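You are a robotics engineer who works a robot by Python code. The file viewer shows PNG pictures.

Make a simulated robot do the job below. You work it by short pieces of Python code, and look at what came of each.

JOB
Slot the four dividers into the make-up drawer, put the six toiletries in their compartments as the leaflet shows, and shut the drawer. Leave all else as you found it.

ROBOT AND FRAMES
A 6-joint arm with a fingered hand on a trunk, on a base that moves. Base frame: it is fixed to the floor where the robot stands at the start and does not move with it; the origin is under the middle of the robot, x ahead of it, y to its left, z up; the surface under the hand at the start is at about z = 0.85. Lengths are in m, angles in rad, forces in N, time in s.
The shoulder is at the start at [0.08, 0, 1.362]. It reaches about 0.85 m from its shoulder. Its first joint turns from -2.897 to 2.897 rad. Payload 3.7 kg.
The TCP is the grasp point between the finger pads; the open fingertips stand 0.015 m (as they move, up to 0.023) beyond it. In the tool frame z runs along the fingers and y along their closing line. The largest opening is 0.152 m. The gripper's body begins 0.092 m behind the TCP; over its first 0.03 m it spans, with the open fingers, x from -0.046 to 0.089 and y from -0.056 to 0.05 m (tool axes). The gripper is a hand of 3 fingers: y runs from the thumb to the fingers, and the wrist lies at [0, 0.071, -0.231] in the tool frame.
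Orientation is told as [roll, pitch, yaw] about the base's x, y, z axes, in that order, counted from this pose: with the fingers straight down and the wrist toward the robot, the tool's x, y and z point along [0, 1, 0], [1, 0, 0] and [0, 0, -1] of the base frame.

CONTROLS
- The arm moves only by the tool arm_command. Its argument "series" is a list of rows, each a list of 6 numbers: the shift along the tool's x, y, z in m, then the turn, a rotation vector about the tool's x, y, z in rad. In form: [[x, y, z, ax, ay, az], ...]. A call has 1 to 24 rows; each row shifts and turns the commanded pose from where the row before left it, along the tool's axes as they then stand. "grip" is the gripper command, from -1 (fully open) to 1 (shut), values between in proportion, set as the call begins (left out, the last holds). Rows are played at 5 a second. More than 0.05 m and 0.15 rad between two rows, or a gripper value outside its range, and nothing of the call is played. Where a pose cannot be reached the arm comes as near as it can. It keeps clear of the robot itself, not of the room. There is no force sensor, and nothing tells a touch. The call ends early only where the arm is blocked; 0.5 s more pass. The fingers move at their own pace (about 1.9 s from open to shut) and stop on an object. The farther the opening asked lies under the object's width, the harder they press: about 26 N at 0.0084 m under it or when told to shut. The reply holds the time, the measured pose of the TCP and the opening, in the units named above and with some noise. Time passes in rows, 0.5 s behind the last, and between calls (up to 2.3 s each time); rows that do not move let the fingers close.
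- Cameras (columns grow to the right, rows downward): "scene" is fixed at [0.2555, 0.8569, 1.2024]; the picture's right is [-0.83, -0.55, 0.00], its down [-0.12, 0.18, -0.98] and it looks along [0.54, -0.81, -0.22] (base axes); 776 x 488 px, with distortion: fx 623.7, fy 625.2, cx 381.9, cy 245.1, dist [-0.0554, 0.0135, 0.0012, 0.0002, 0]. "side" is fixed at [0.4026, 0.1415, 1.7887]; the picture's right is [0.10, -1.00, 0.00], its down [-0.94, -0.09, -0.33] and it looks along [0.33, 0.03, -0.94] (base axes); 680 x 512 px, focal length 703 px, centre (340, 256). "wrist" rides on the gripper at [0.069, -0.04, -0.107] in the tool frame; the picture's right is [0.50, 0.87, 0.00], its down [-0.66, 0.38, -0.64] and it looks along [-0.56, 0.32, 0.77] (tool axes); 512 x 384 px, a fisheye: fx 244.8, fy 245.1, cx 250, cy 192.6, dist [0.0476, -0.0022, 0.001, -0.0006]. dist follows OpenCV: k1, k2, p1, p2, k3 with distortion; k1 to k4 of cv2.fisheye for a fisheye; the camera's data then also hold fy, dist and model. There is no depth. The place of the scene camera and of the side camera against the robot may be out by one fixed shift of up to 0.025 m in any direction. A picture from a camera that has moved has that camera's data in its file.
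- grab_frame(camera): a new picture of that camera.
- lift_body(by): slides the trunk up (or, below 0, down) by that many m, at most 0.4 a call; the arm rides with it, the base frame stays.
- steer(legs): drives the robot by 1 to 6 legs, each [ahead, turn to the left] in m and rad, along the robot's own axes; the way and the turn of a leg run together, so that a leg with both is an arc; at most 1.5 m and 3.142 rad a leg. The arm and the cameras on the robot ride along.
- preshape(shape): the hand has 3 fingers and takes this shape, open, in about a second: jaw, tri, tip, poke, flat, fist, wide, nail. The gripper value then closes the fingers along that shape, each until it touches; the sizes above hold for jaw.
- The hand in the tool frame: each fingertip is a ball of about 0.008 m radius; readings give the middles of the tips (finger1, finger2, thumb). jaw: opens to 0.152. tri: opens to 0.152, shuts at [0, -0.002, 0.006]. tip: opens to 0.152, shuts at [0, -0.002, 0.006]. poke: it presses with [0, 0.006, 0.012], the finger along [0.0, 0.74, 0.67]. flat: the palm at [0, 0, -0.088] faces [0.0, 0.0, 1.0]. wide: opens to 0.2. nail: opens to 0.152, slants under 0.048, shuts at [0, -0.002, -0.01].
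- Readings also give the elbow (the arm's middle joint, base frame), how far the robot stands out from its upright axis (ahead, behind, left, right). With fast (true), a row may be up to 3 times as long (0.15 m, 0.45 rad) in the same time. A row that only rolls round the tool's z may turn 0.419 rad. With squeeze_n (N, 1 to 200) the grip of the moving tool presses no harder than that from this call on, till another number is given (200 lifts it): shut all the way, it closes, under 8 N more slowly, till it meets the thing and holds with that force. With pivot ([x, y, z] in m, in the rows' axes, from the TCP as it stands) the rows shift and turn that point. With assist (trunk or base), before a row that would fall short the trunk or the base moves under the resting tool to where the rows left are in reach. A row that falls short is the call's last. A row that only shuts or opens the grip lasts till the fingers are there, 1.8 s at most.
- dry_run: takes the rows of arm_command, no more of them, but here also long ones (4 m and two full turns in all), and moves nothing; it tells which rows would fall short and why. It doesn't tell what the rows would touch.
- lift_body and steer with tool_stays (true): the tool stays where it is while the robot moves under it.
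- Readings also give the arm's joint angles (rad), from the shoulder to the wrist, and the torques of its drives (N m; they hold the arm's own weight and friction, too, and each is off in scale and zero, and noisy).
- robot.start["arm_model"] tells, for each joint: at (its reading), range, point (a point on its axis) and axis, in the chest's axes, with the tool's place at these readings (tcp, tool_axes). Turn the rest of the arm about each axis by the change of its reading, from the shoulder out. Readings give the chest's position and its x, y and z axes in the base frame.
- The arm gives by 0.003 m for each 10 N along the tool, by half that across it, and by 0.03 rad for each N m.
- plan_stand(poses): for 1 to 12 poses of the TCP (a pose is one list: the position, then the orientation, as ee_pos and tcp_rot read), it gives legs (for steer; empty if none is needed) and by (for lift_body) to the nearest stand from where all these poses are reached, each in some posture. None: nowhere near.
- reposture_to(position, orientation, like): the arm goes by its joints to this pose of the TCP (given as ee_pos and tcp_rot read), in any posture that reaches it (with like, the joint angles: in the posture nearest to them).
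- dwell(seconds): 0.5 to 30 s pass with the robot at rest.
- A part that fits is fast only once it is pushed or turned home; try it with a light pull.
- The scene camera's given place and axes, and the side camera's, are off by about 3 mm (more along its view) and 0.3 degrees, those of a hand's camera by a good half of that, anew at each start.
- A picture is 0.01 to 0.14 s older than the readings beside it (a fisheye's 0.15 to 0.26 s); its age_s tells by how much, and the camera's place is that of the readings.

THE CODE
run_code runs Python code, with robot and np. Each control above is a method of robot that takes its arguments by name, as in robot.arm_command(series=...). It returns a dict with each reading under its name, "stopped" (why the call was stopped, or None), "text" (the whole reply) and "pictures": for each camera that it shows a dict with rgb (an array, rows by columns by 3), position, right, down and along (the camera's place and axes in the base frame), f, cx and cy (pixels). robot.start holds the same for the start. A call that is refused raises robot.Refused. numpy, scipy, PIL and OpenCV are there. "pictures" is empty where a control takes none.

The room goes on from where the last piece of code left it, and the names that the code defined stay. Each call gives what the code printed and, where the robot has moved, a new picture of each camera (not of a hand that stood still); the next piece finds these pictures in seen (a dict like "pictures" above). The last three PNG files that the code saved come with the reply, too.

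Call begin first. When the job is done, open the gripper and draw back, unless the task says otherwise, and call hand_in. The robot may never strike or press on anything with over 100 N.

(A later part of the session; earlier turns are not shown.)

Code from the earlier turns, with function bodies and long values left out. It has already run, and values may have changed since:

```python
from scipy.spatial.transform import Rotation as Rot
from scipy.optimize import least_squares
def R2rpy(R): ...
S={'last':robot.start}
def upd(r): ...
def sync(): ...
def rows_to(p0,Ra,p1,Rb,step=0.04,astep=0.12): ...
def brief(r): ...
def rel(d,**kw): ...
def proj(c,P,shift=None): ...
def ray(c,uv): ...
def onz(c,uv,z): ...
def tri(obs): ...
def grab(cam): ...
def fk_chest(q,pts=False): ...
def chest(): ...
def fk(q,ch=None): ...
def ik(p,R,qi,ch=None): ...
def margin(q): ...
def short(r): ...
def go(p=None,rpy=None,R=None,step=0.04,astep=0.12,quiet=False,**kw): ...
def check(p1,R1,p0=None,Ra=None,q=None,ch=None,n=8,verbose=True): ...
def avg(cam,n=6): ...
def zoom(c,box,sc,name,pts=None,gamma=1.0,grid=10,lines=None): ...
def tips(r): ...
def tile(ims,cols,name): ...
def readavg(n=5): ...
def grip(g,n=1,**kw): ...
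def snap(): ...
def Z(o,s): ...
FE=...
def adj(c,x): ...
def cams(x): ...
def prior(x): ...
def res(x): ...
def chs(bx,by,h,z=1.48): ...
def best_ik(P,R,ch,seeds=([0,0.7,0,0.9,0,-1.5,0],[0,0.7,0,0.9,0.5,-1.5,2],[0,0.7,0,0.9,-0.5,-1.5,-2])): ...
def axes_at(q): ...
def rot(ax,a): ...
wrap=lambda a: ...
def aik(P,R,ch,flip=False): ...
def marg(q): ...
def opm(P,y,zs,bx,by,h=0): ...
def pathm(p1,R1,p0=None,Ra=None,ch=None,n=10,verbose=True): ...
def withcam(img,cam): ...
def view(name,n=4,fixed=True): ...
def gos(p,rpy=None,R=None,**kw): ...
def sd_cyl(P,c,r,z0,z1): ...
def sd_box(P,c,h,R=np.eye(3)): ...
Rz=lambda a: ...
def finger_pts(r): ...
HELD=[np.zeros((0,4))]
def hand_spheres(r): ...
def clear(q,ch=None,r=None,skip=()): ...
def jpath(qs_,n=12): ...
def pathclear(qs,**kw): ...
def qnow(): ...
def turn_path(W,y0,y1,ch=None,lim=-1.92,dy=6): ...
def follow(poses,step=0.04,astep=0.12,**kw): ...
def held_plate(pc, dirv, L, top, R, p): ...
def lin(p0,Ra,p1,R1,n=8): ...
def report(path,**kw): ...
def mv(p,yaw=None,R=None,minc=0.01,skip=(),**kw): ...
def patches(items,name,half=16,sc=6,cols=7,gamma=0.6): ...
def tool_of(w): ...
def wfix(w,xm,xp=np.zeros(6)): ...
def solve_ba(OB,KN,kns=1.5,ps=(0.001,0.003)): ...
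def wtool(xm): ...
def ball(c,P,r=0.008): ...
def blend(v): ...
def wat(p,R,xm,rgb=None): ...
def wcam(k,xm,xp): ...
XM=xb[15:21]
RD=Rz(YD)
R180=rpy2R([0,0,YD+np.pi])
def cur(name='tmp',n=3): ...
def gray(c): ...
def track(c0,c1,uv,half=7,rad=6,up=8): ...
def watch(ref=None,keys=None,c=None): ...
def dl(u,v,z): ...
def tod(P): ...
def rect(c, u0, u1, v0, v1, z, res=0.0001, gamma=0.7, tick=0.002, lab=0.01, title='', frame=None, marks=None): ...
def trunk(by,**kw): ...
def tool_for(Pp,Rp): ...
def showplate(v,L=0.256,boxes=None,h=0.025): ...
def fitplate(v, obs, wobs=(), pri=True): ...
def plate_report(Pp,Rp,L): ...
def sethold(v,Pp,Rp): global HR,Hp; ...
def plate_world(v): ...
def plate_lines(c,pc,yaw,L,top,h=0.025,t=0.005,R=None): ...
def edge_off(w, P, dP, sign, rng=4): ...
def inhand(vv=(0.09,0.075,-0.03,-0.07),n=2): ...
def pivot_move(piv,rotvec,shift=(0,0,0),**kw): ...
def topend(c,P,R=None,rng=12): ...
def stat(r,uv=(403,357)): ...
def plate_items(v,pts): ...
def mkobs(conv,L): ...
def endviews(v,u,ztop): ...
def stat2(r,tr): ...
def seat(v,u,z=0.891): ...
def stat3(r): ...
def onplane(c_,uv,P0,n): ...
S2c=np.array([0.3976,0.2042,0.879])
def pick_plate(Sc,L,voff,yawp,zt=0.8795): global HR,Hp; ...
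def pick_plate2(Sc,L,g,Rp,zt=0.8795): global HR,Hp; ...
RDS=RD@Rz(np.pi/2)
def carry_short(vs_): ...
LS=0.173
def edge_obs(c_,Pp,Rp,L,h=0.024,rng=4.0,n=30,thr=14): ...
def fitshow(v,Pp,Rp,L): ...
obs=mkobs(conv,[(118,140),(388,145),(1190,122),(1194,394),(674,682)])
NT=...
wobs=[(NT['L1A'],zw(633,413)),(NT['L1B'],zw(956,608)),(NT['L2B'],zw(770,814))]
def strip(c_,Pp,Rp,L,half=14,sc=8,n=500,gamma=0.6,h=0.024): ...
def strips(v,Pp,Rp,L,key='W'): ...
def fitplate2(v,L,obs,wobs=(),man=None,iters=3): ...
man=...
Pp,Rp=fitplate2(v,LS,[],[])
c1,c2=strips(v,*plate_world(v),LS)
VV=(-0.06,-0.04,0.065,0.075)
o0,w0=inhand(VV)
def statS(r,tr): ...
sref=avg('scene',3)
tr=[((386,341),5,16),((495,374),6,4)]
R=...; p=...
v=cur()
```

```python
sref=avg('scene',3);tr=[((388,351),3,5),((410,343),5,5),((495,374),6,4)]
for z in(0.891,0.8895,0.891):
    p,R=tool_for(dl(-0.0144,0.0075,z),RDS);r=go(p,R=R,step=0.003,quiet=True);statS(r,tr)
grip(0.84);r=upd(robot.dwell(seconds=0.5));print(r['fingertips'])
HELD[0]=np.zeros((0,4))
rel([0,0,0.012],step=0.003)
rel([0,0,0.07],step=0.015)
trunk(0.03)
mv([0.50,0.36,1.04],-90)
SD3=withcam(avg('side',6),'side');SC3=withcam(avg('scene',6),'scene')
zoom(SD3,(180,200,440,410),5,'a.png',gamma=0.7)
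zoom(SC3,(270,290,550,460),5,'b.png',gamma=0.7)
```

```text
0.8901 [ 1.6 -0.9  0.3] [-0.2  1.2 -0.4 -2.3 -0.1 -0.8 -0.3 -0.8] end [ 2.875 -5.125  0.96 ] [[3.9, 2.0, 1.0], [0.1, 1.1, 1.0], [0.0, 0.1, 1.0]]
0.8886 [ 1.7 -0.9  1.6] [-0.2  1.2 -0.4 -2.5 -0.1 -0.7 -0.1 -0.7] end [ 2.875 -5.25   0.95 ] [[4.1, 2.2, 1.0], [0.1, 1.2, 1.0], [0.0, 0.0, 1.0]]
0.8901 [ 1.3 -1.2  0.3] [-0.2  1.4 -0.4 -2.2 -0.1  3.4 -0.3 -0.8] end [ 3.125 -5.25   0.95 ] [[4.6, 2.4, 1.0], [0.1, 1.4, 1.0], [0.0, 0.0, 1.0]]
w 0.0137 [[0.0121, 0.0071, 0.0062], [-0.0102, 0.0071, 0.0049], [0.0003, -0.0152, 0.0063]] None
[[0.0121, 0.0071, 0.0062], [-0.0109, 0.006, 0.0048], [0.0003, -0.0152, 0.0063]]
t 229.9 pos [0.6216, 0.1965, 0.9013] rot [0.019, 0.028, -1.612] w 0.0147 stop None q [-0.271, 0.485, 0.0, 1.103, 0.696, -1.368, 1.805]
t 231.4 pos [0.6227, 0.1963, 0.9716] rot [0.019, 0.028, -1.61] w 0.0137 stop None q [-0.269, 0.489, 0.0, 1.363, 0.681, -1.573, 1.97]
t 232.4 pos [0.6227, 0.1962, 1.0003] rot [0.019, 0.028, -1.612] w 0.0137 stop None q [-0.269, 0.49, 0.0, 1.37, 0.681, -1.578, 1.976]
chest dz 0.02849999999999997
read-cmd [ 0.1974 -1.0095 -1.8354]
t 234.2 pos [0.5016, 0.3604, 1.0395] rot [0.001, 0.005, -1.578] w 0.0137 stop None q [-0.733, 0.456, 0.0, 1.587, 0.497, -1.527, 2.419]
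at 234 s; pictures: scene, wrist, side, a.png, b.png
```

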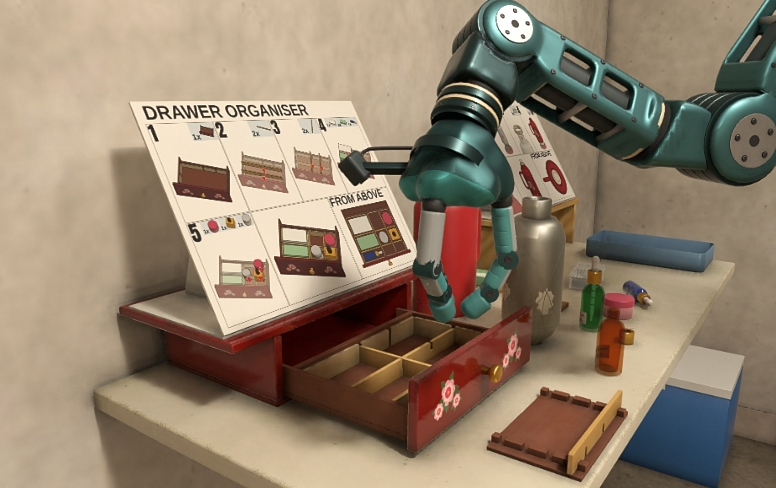

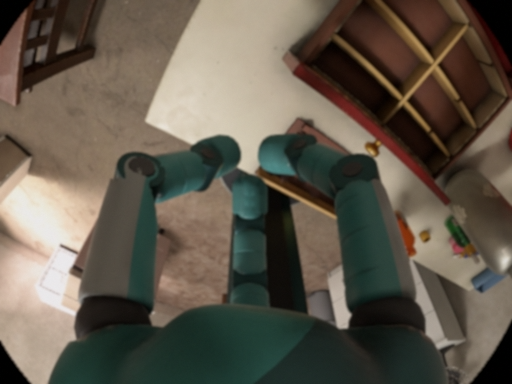

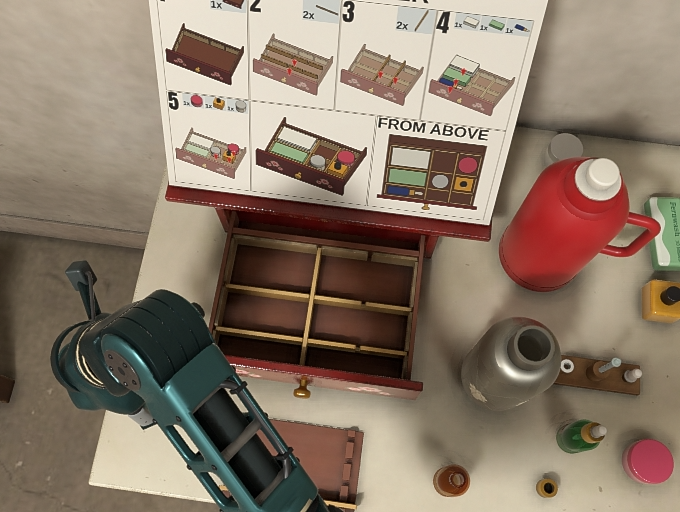

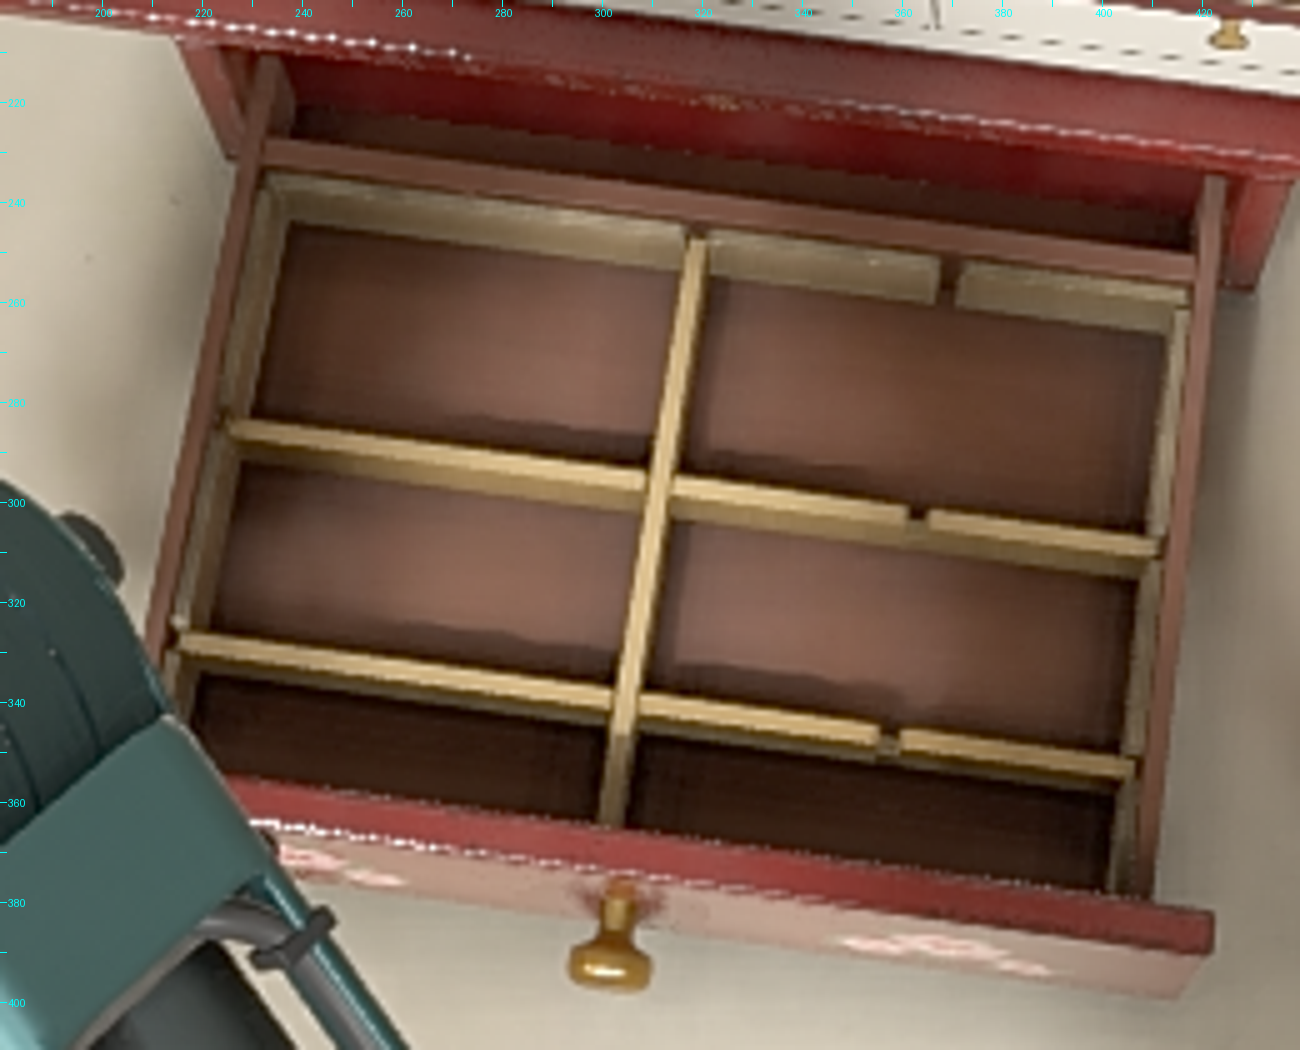

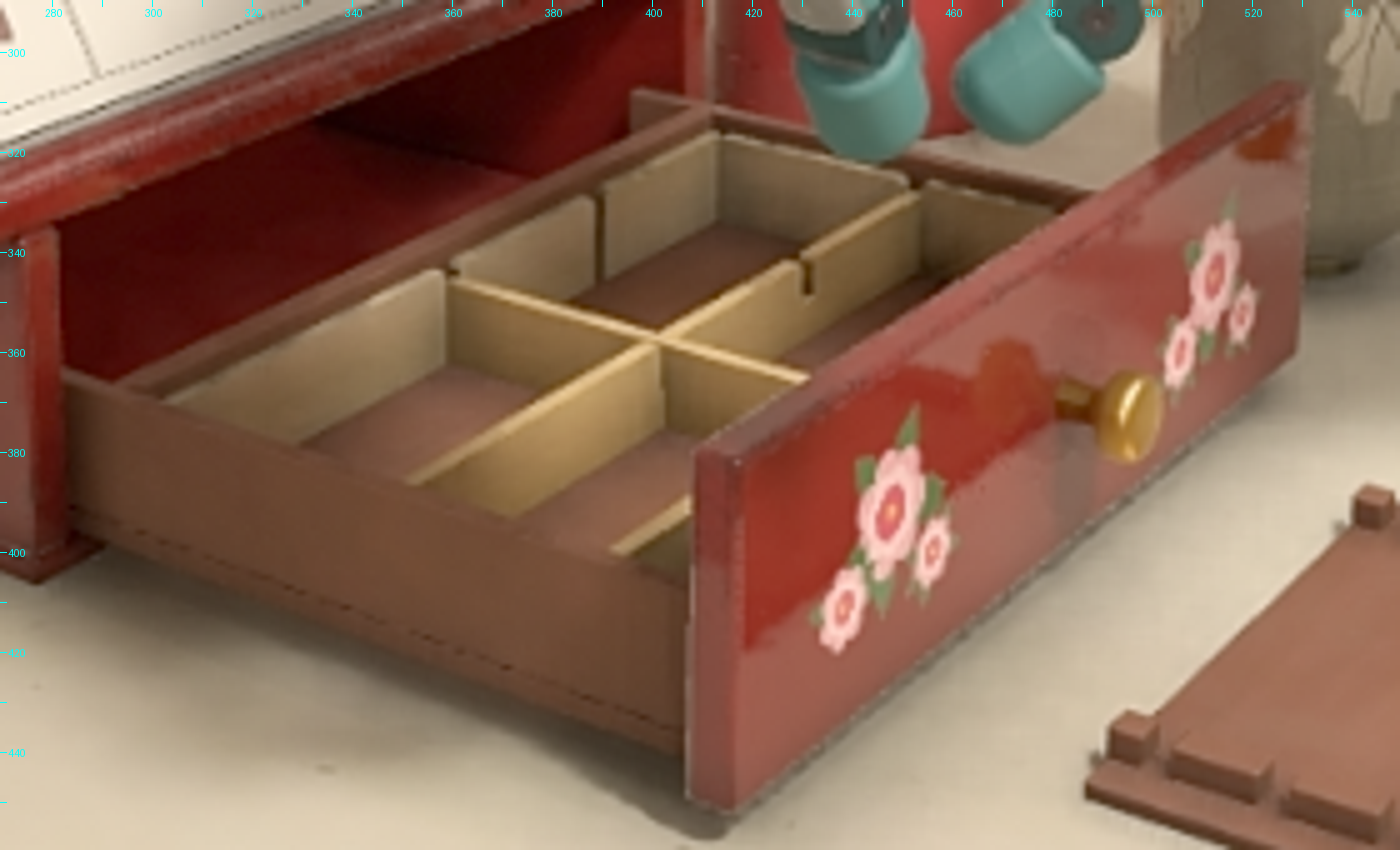

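```python
TPs=turn_path([0.51,0.38,1.285],-80,150)
p1=lin(S['cp'],S['cR'],TPs[0][0],TPs[0][1]);p3=lin(TPs[-1][0],TPs[-1][1],[0.40,0.22,0.98],R180)
m,pc=report(p1+TPs+p3);assert m>0.03 and pc[0][0]>0.015
follow(p1+TPs+p3)
WATCH={'S2l':FE['S2l'][1],'rack':(581,478),'rackB':(488,447)};watch()
grip(0.6);grip(0.76)
g,Rp=pick_plate(S2c,0.173,0.015,-0.040)
```

```text
margin 0.09 jump 0.16 [(0.074, 'front', 'fing'), (0.099, 'knob', 'fing'), (0.115, 'table', 'fing'), (0.15, 'flask', 'cam')]
t 249.1 pos [0.4006, 0.2187, 0.9799] rot [-0.003, 0.0, 3.098] w 0.0137 stop None q [-0.974, -0.056, 0.0, 2.066, -0.576, -1.587, -2.262]
    {'S2l': [0.0, 0.0, 0.99], 'rack': [0.0, 0.0, 1.0], 'rackB': [4.62, -6.0, 0.74]}
w 0.0323 [[0.0195, 0.0122, 0.0062], [-0.0201, 0.0122, 0.005], [0.0003, -0.0247, 0.0062]] None
w 0.0165 [[0.0123, 0.0072, 0.0048], [-0.0129, 0.0075, 0.0048], [-0.0003, -0.0169, 0.0065]] None
t 253.0 pos [0.3936, 0.22, 0.8981] rot [-0.001, 0.0, 3.097] w 0.0171 stop None q [-0.995, -0.099, 0.0, 1.801, -0.602, -1.344, -2.073]
pose [0.3935 0.2198 0.8993] [-0.002  -0.0001  3.0994] read-cmd [-0.   0.6 -2.1] [ 3.  -0.1 -4.6]
at 253 s; pictures: scene, wrist, side, c.png
```

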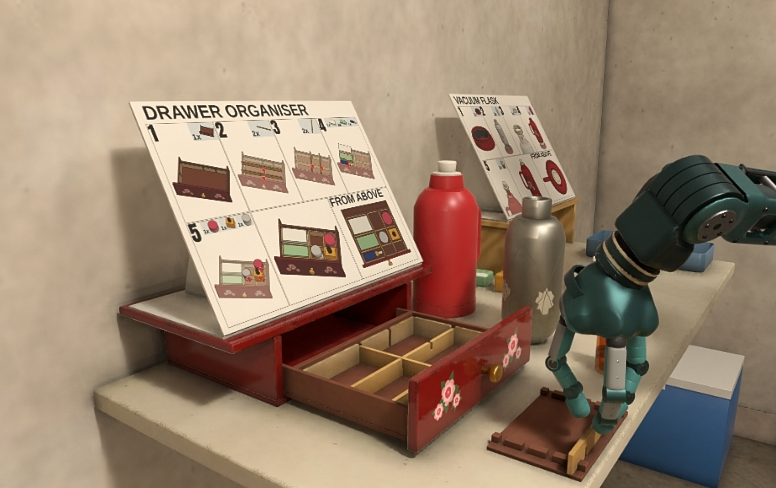

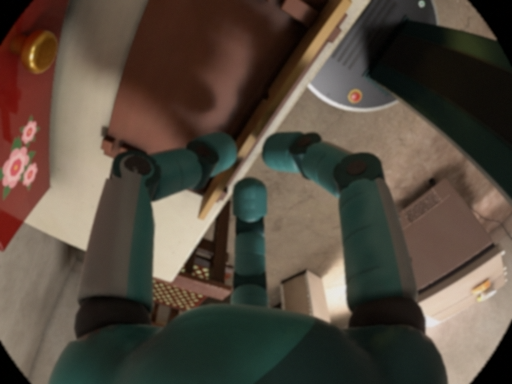

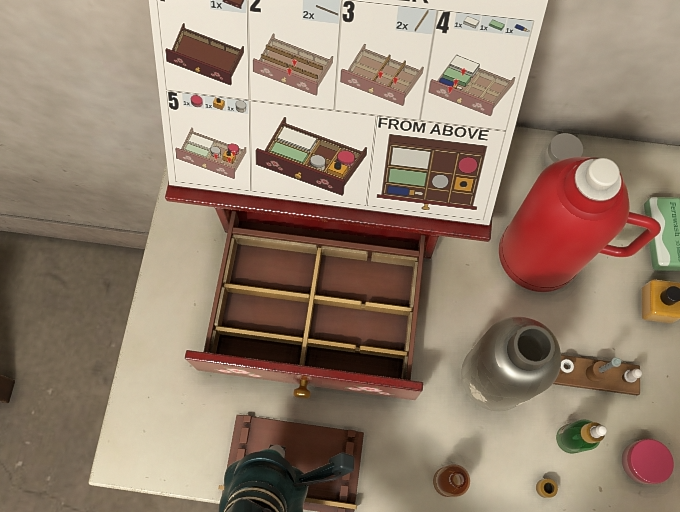

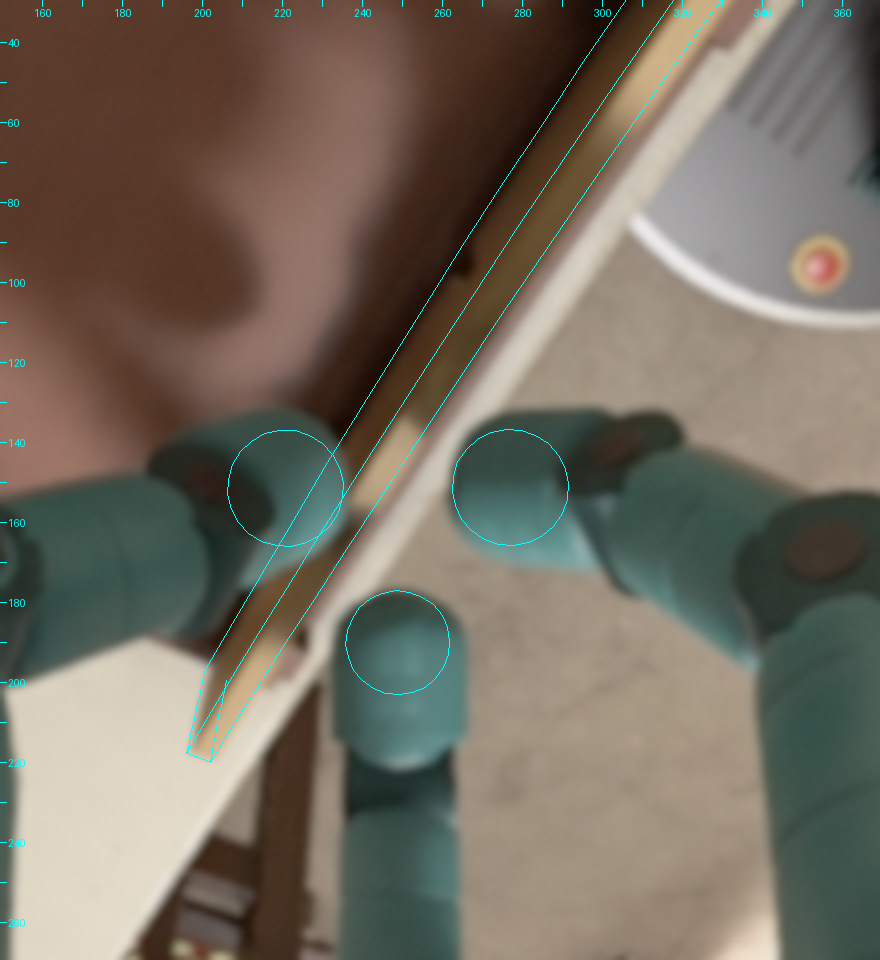

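```python
pick_plate2(S2c,0.173,g,Rp,zt=0.880)
mv(S['cp']*[1,1,0]+[0,0,0.99],step=0.015,minc=0.0)
def carry_short(vs_):
    TPs=turn_path([0.51,0.38,1.285],150,-80)
    p,R=tool_for(dl(-0.008,vs_,1.01),RDS)
    p1=lin(S['cp'],S['cR'],TPs[0][0],TPs[0][1]);p3=lin(TPs[-1][0],TPs[-1][1],p,R)
    m,pc=report(p1+TPs+p3);assert m>0.03 and pc[0][0]>0.015
    follow(p1+TPs+p3,step=0.025,astep=0.07)
    trunk(-0.02)
    p,R=tool_for(dl(-0.008,vs_,0.935),RDS);print([(round(marg(aik(p+[0,0,dz],R,chest())),2),clear(aik(p+[0,0,dz],R,chest()))[:3]) for dz in(0,-0.02,-0.05)])
    mv(p,R=R,step=0.012,minc=0.001)
carry_short(-0.0625)
v=cur()
conv=patches(plate_items(v,[(0,-LS/2,0),(0,-LS/2,-0.023),(0,LS/2,0)])+[(('W',k),v['W'],proj(v['W'],NT[k])[0]) for k in NT],'c.png',half=12,sc=11,cols=5,gamma=0.8)
c1,c2=strips(v,*plate_world(v),LS)
v['W2']=v['W'];v['EO']={k:[] for k in('SC','SD','W')};fitshow(v,*plate_world(v),LS)
```

```text
[ 1.6 -0.8 -1.9]    {'S2l': [0.0, 0.0, 1.0], 'rack': [0.0, 0.0, 1.0], 'rackB': [0.0, 0.0, 1.0]}
[ 0.5  0.3 -1.3]    {'S2l': [0.0, 0.0, 1.0], 'rack': [0.0, 0.0, 1.0], 'rackB': [0.0, 0.0, 1.0]}
[ 2.5  0.1 -1.5]    {'S2l': [0.0, 0.0, 1.0], 'rack': [0.0, 0.0, 1.0], 'rackB': [0.0, 0.0, 1.0]}
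w 0.0028 [[0.0062, 0.0037, 0.0043], [-0.0063, 0.0043, 0.0066], [0.0, -0.0138, 0.0069]] None
[[0.0063, 0.0025, 0.0045], [-0.0056, 0.003, 0.0051], [0.0, -0.0138, 0.0069]]
    {'S2l': [-1.38, -1.75, 0.98], 'rack': [0.0, 0.0, 1.0], 'rackB': [0.0, 0.0, 1.0]}
    {'S2l': [-1.12, -5.0, 0.98], 'rack': [0.0, 0.0, 1.0], 'rackB': [0.0, 0.0, 1.0]}
    {'S2l': [-0.88, -3.12, 0.82], 'rack': [0.0, 0.0, 0.99], 'rackB': [0.0, 0.0, 1.0]}
t 261.5 pos [0.3947, 0.2199, 0.9883] rot [-0.003, 0.0, 3.097] w 0.0035 stop None q [-0.995, -0.054, 0.0, 2.105, -0.586, -1.632, -2.267]
margin 0.09 jump 0.17 [(0.027, 'cab', 'held'), (0.031, 'leaf', 'held'), (0.041, 'front', 'held'), (0.076, 'knob', 'held')]
t 285.8 pos [0.6274, 0.1258, 1.0102] rot [-0.001, 0.006, -1.614] w 0.0033 stop None q [-0.122, 0.482, 0.0, 1.421, 0.702, -1.721, 1.909]
t 286.7 pos [0.6269, 0.125, 0.9898] rot [0.001, 0.006, -1.614] w 0.0033 stop None q [-0.122, 0.48, 0.0, 1.415, 0.7, -1.716, 1.906]
chest dz -0.01649999999999996
read-cmd [-0.331  -1.3194 -1.2   ]
[(np.float64(0.42), [(0.004, 'front', 'held'), (0.014, 'cab', 'held'), (0.03, 'leaf', 'held')]), (np.float64(0.37), [(0.004, 'front', 'held'), (0.014, 'cab', 'held'), (0.032, 'flask', 'fore')]), (np.float64(0.3), [(0.004, 'front', 'held'), (0.006, 'table', 'held'), (0.014, 'cab', 'held')])]
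t 288.1 pos [0.6263, 0.1246, 0.9347] rot [-0.001, 0.005, -1.614] w 0.0033 stop None q [-0.122, 0.459, 0.0, 1.241, 0.691, -1.566, 1.78]
pose [0.6262 0.1256 0.9352] [-0.0004  0.0022 -1.6129] read-cmd [-0.9 -1.8 -1. ] [ 6.  -1.3 -1.4]
at 289 s; pictures: scene, wrist, side, c.png, b.png, a.png
```

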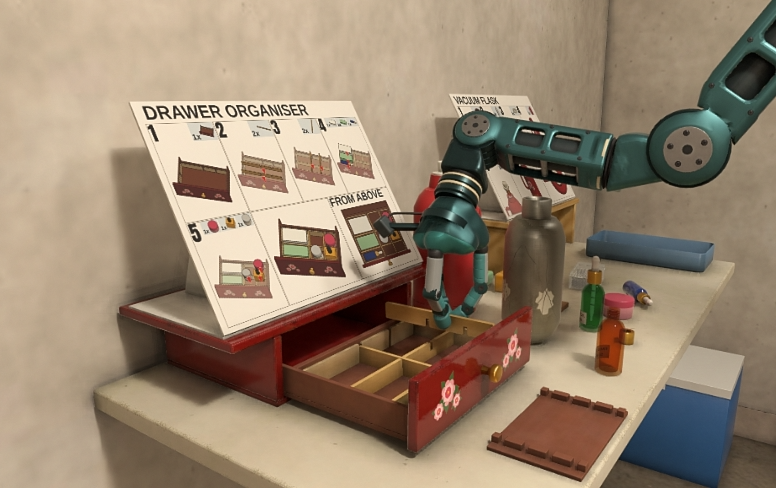

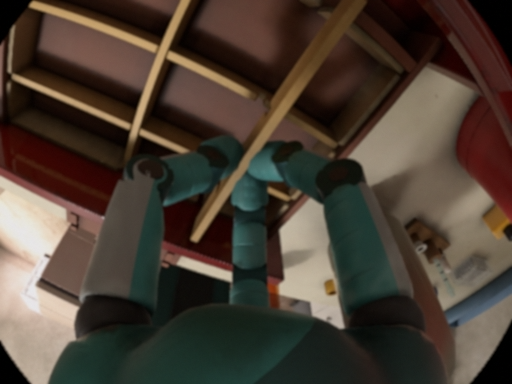

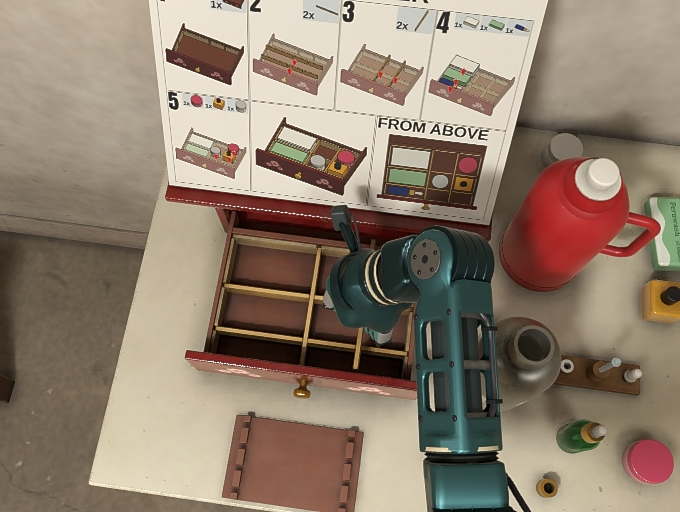

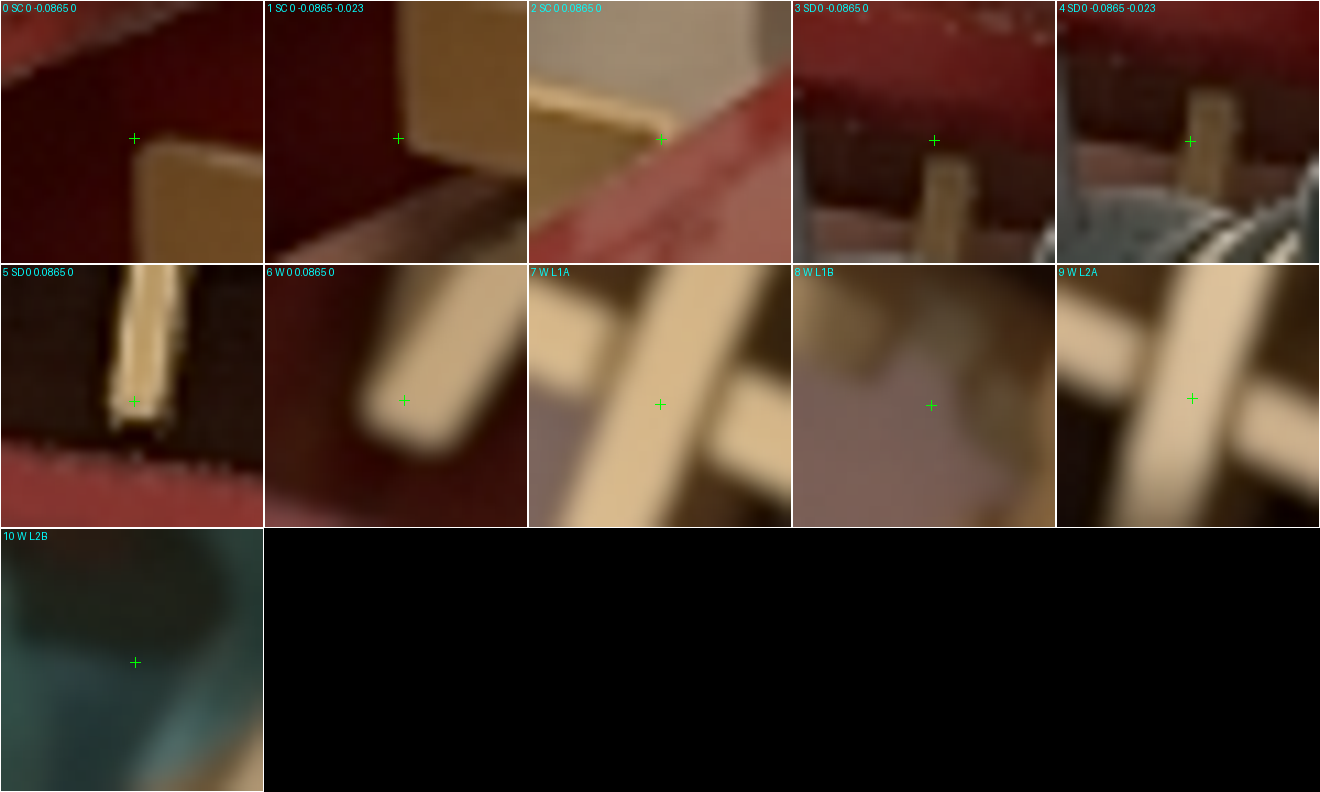

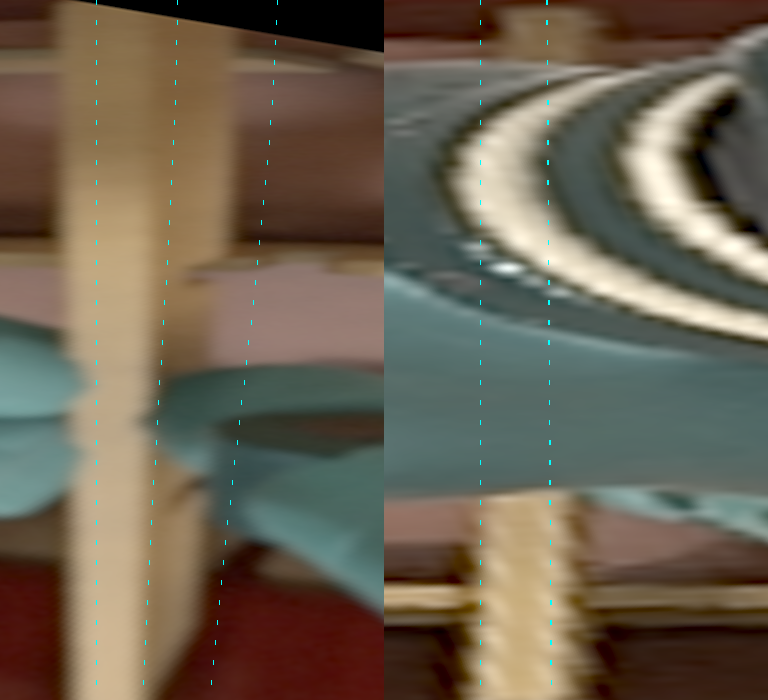

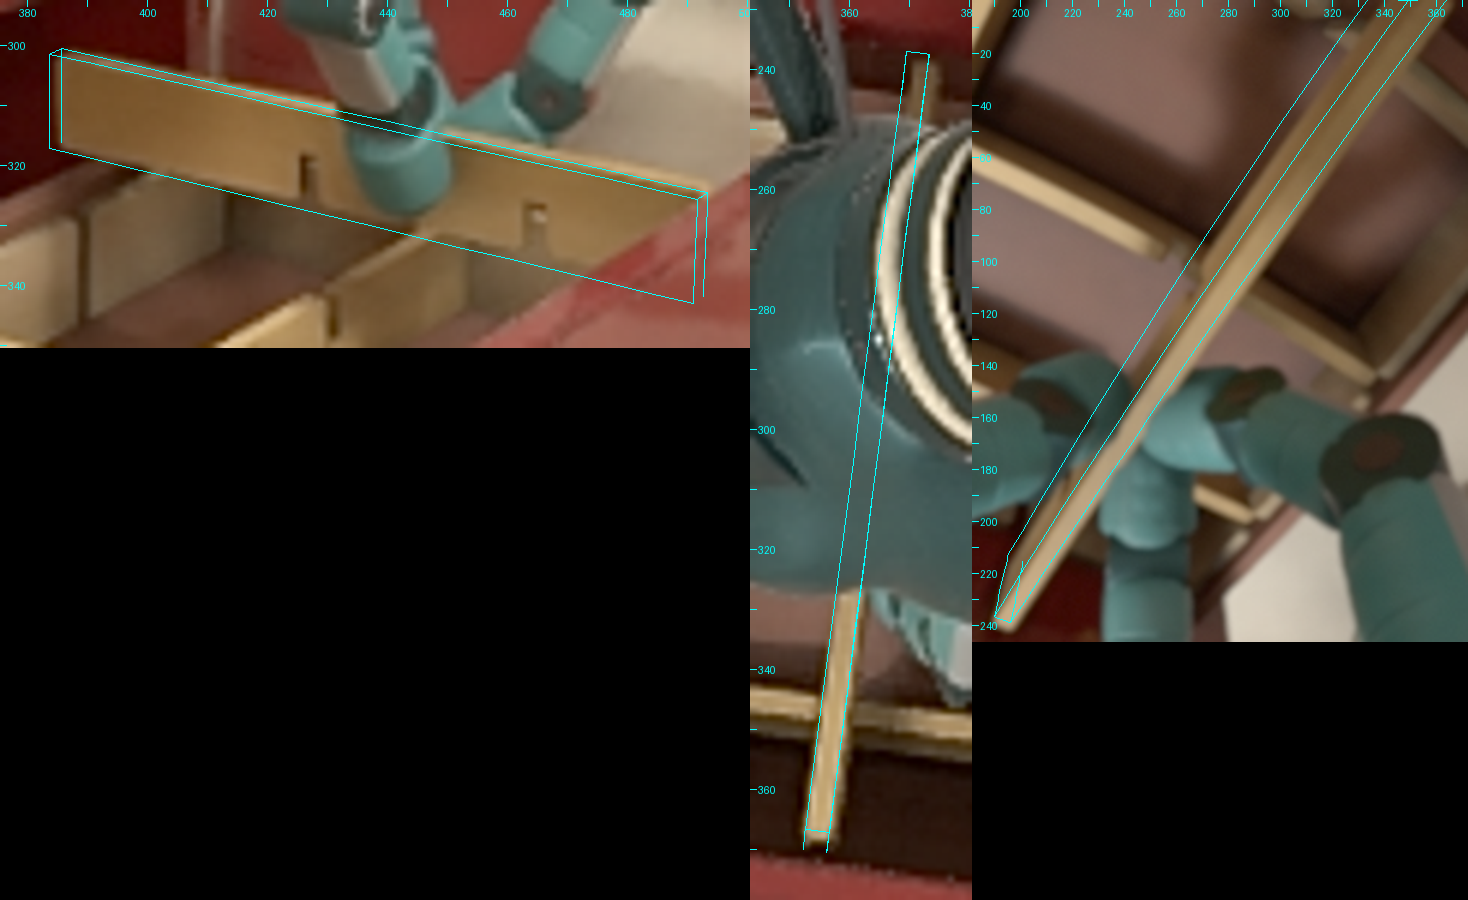

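```python
obs=mkobs(conv,[(147,141),(412,141),(674,121),(948,157),(137,421),(403,443)])
wobs=[(NT[conv(X,Y)[0][1]],conv(X,Y)[1]) for X,Y in[(655,385),(1188,388)]]
man={'W':[c1(234,100,'bot'),c1(227,220,'bot'),c1(213,320,'bot'),c1(203,580,'bot'),c1(64,100,'top'),c1(66,220,'top'),c1(72,600,'top')]}
Pp,Rp=fitplate2(v,LS,obs,wobs,man);plate_report(Pp,Rp,LS);print(Rot.from_matrix(Rp@RDS.T).as_rotvec())
sethold(v,Pp,Rp)
p,R=tool_for(dl(-0.0125,-0.0625,0.929),RDS);print(p,R2rpy(R))
mv(p,R=R,step=0.004,astep=0.02,minc=-0.005)
v=cur()
conv=patches(plate_items(v,[(0,-LS/2,0),(0,-LS/2,-0.023),(0,LS/2,0)])+[(('W',k),v['W'],proj(v['W'],NT[k])[0]) for k in NT],'c.png',half=12,sc=11,cols=5,gamma=0.8)
c1,c2=strips(v,*plate_world(v),LS)
v['W2']=v['W'];v['EO']={k:[] for k in('SC','SD','W')};fitshow(v,*plate_world(v),LS)
```

```text
res [[0.7, -0.3], [1.4, -0.5], [0.1, -0.7], [-0.3, -0.5], [-0.1, -2.1], [-0.1, 0.8], [1.3, 0.3], [0.6, 0.3], [0.4, 0.0, 1.1, -2.9, -0.5, -0.3, 0.8]] {'SC': 30, 'SD': 9, 'W': 24}
hand corr [-1.3  0.2 -0.8 -1.6  0.4 -0.4]
 end 1 top [-95.9 -62.8 938. ] bottom [-96.4 -63.5 913. ]
 end -1 top [ 77.1 -64.1 934.8] bottom [ 76.6 -64.8 909.8]
[-0.0265  0.0198 -0.007 ]
[0.6242 0.1273 0.9283] [ 0.0188  0.0272 -1.6053]
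t 289.5 pos [0.6237, 0.126, 0.927] rot [0.015, 0.029, -1.614] w 0.0033 stop None q [-0.117, 0.44, 0.0, 1.241, 0.712, -1.538, 1.752]
pose [0.6237 0.1268 0.9275] [ 0.0161  0.0273 -1.6096] read-cmd [-0.7 -1.4 -1.5] [ 2.   5.7 -8.5]
at 290 s; pictures: scene, wrist, side, c.png, b.png, a.png
```

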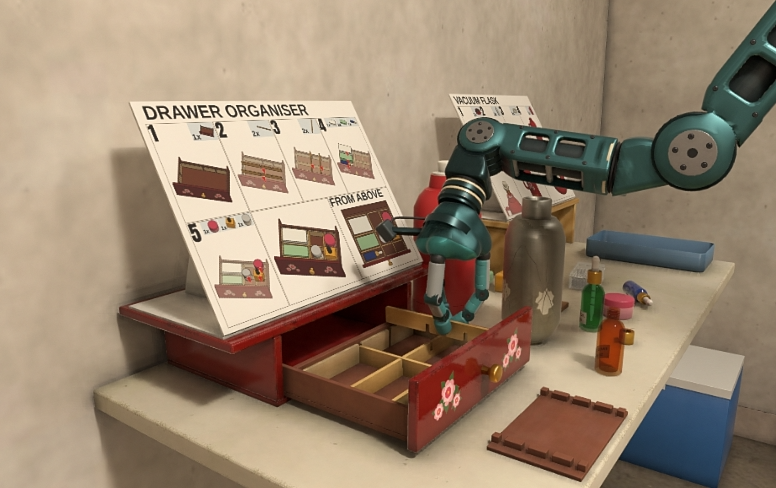

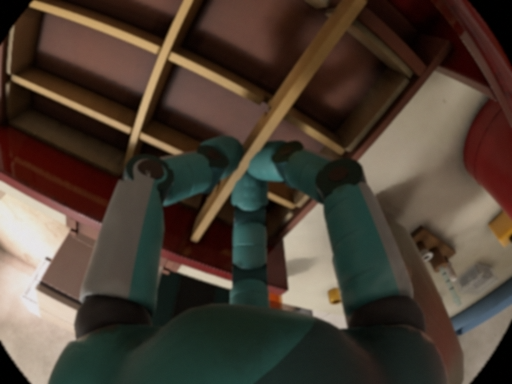

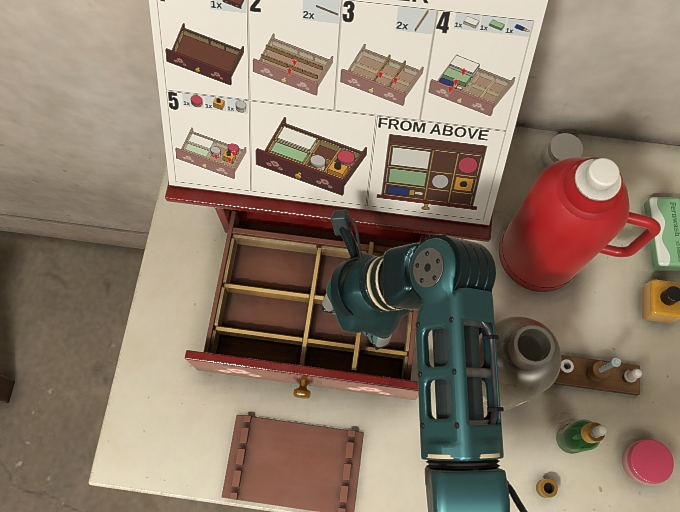

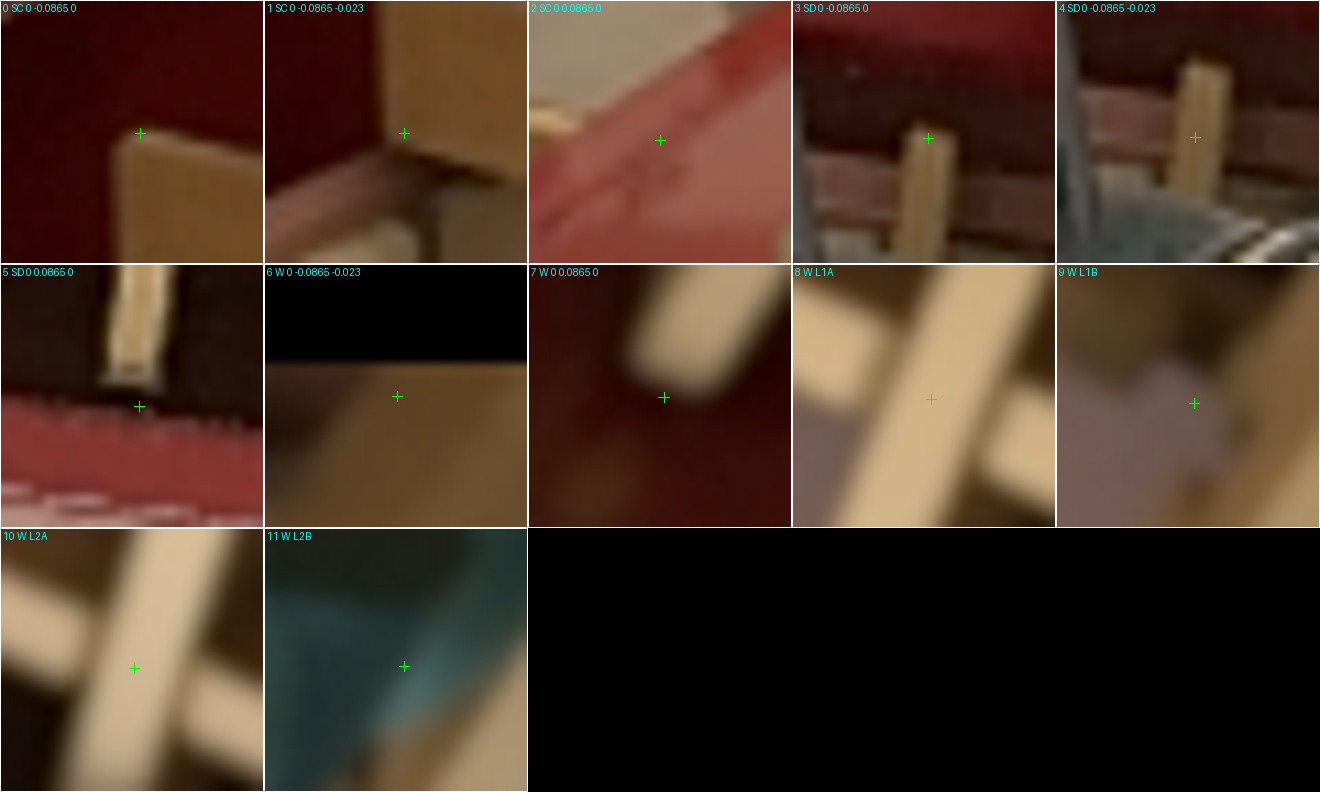

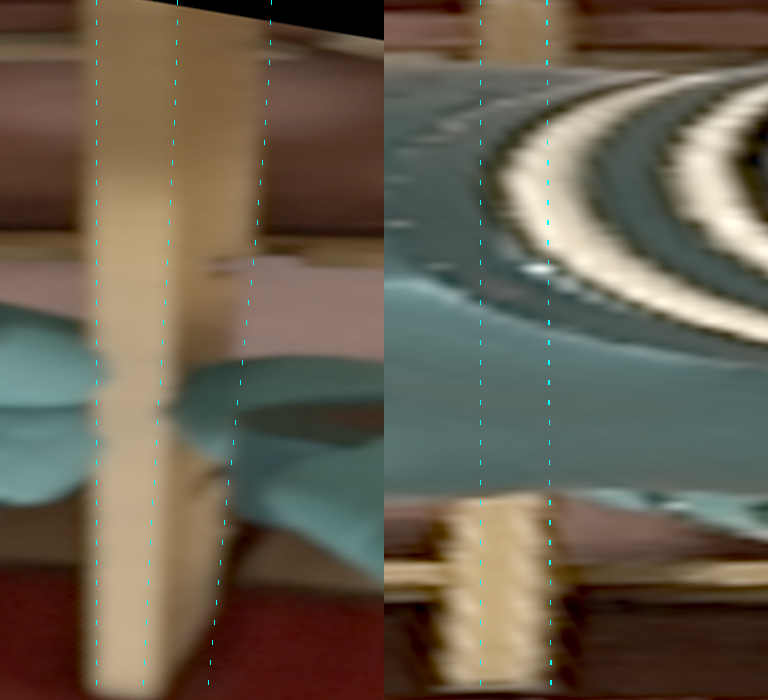

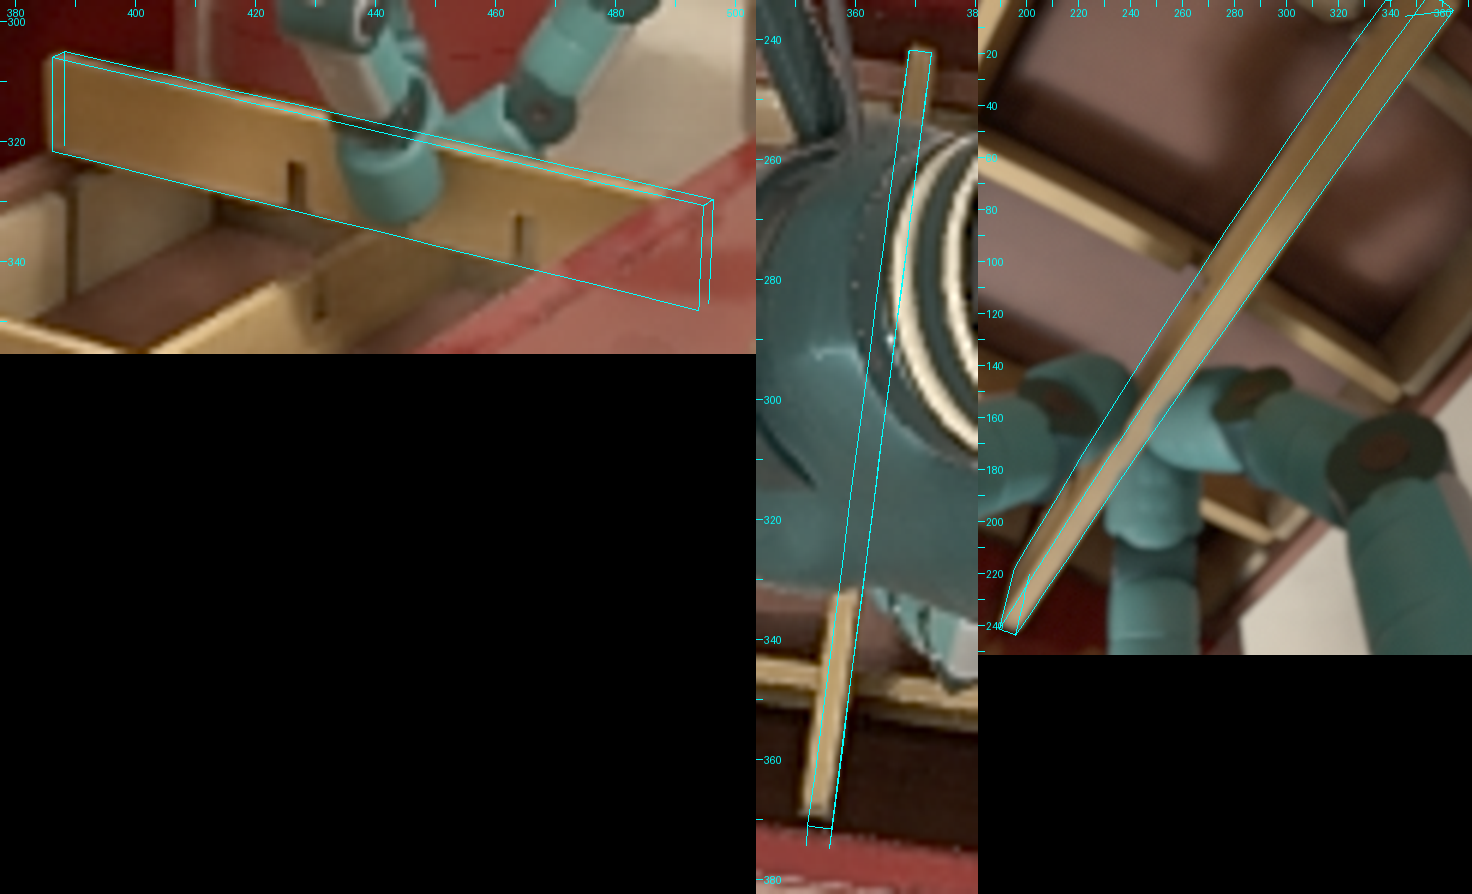

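```python
r=pivot_move(dl(-0.011,-0.0625,0.92),[0,0,0.008],shift=RD@np.array([-0.0028,-0.0002,-0.002]))
v=cur()
def shortcheck(v,vs_,z):
    return [rect(v['SD'],0.055,0.087,vs_-0.016,vs_+0.016,z,title='back',marks=[(0.072,vs_)]),rect(v['SD'],-0.075,-0.043,vs_-0.016,vs_+0.016,z,title='mid',marks=[(-0.059,vs_)]),rect(v['SD'],-0.112,-0.080,vs_-0.016,vs_+0.016,z,title='front',marks=[(-0.1,vs_)])]
tile(shortcheck(v,-0.0625,0.927),3,'a.png')
```

```text
t 290.6 pos [0.6205, 0.1263, 0.9238] rot [0.016, 0.027, -1.599] w 0.0033 stop None q [-0.113, 0.429, 0.0, 1.244, 0.717, -1.541, 1.735]
pose [0.6212 0.1267 0.9252] [ 0.0177  0.0279 -1.5986] read-cmd [-0.6 -0.6 -2.4] [-0.1  2.8 -1.6]
at 291 s; pictures: scene, wrist, side, a.png
```

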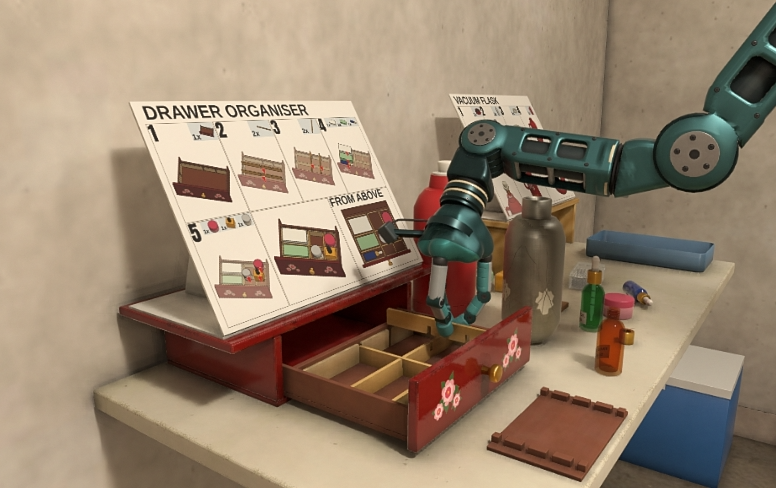

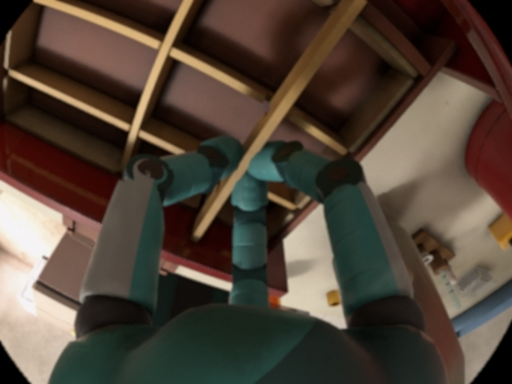

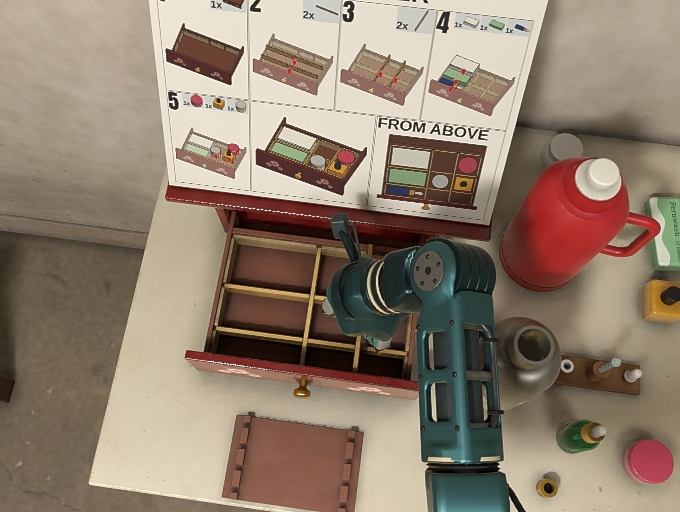

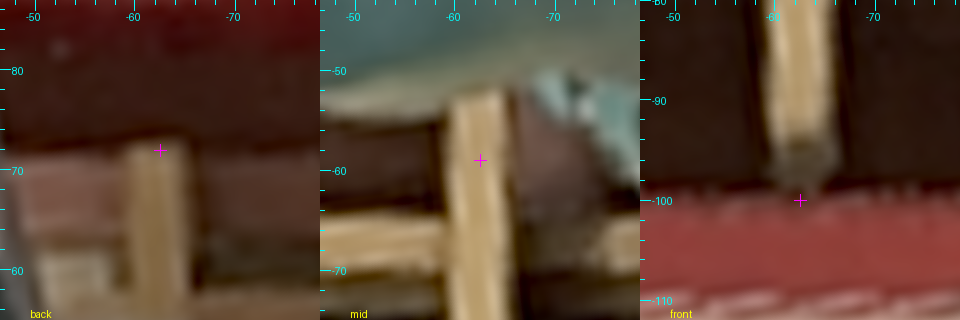

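```python
o0,w0=inhand(VV);print(o0)
sref=avg('scene',3);tr=[((389,311),4,16),((495,374),6,4)]
r=rel(RD@np.array([-0.0006,0,-0.003]),quiet=True);statS(r,tr)
for i in range(5):
    r=rel([0,0,-0.003],step=0.003,quiet=True)
    if statS(r,tr)>1.2: break
v=cur();v['W2']=v['W'];v['EO']={k:[] for k in('SC','SD','W')};fitshow(v,*plate_world(v),LS)
```

```text
[-1.2 -0.6 -0.8 -0.2 -0.3  0.7 -0.3  0.5]
0.9233 [ 0.9 -1.2 -1.5] [ 0.  -0.1  0.   0.1  0.   0.  -0.1  0. ] end [ 0.875 -1.125  1.   ] [[0.6, 1.5, 1.0], [0.0, 0.0, 1.0]]
0.9203 [-0.3 -1.8 -2.4] [ 0.   0.1  0.   0.1 -0.1 -0.4  0.   0. ] end [ 1.75 -2.75  1.  ] [[0.8, 3.1, 1.0], [0.0, 0.0, 1.0]]
0.9173 [-1.7  0.6 -2. ] [ 0.1  0.   0.   0.1  0.  -0.4 -0.2 -0.1] end [ 3.125 -5.     1.   ] [[0.5, 5.4, 1.0], [0.0, -0.1, 1.0]]
0.9143 [ 0.7 -0.6 -1.4] [ 0.   0.  -0.1  0.1  0.   0.   0.  -0.4] end [ 3.75  -5.625  0.99 ] [[0.4, 8.2, 1.0], [0.0, -0.1, 1.0]]
0.9113 [ 0.2 -0.5 -1.4] [-1.3  1.1 -1.   0.9  0.6 -0.4  0.7 -0.3] end [ 3.125 -3.5    0.99 ] [[0.5, 11.8, 0.8], [0.0, 0.0, 1.0]]
pose [0.6207 0.127  0.9107] [ 0.018   0.0287 -1.5992] read-cmd [ 0.2 -0.5 -1.4] [ 3.8 -0.3 -4.7]
at 294 s; pictures: scene, wrist, side, a.png
```

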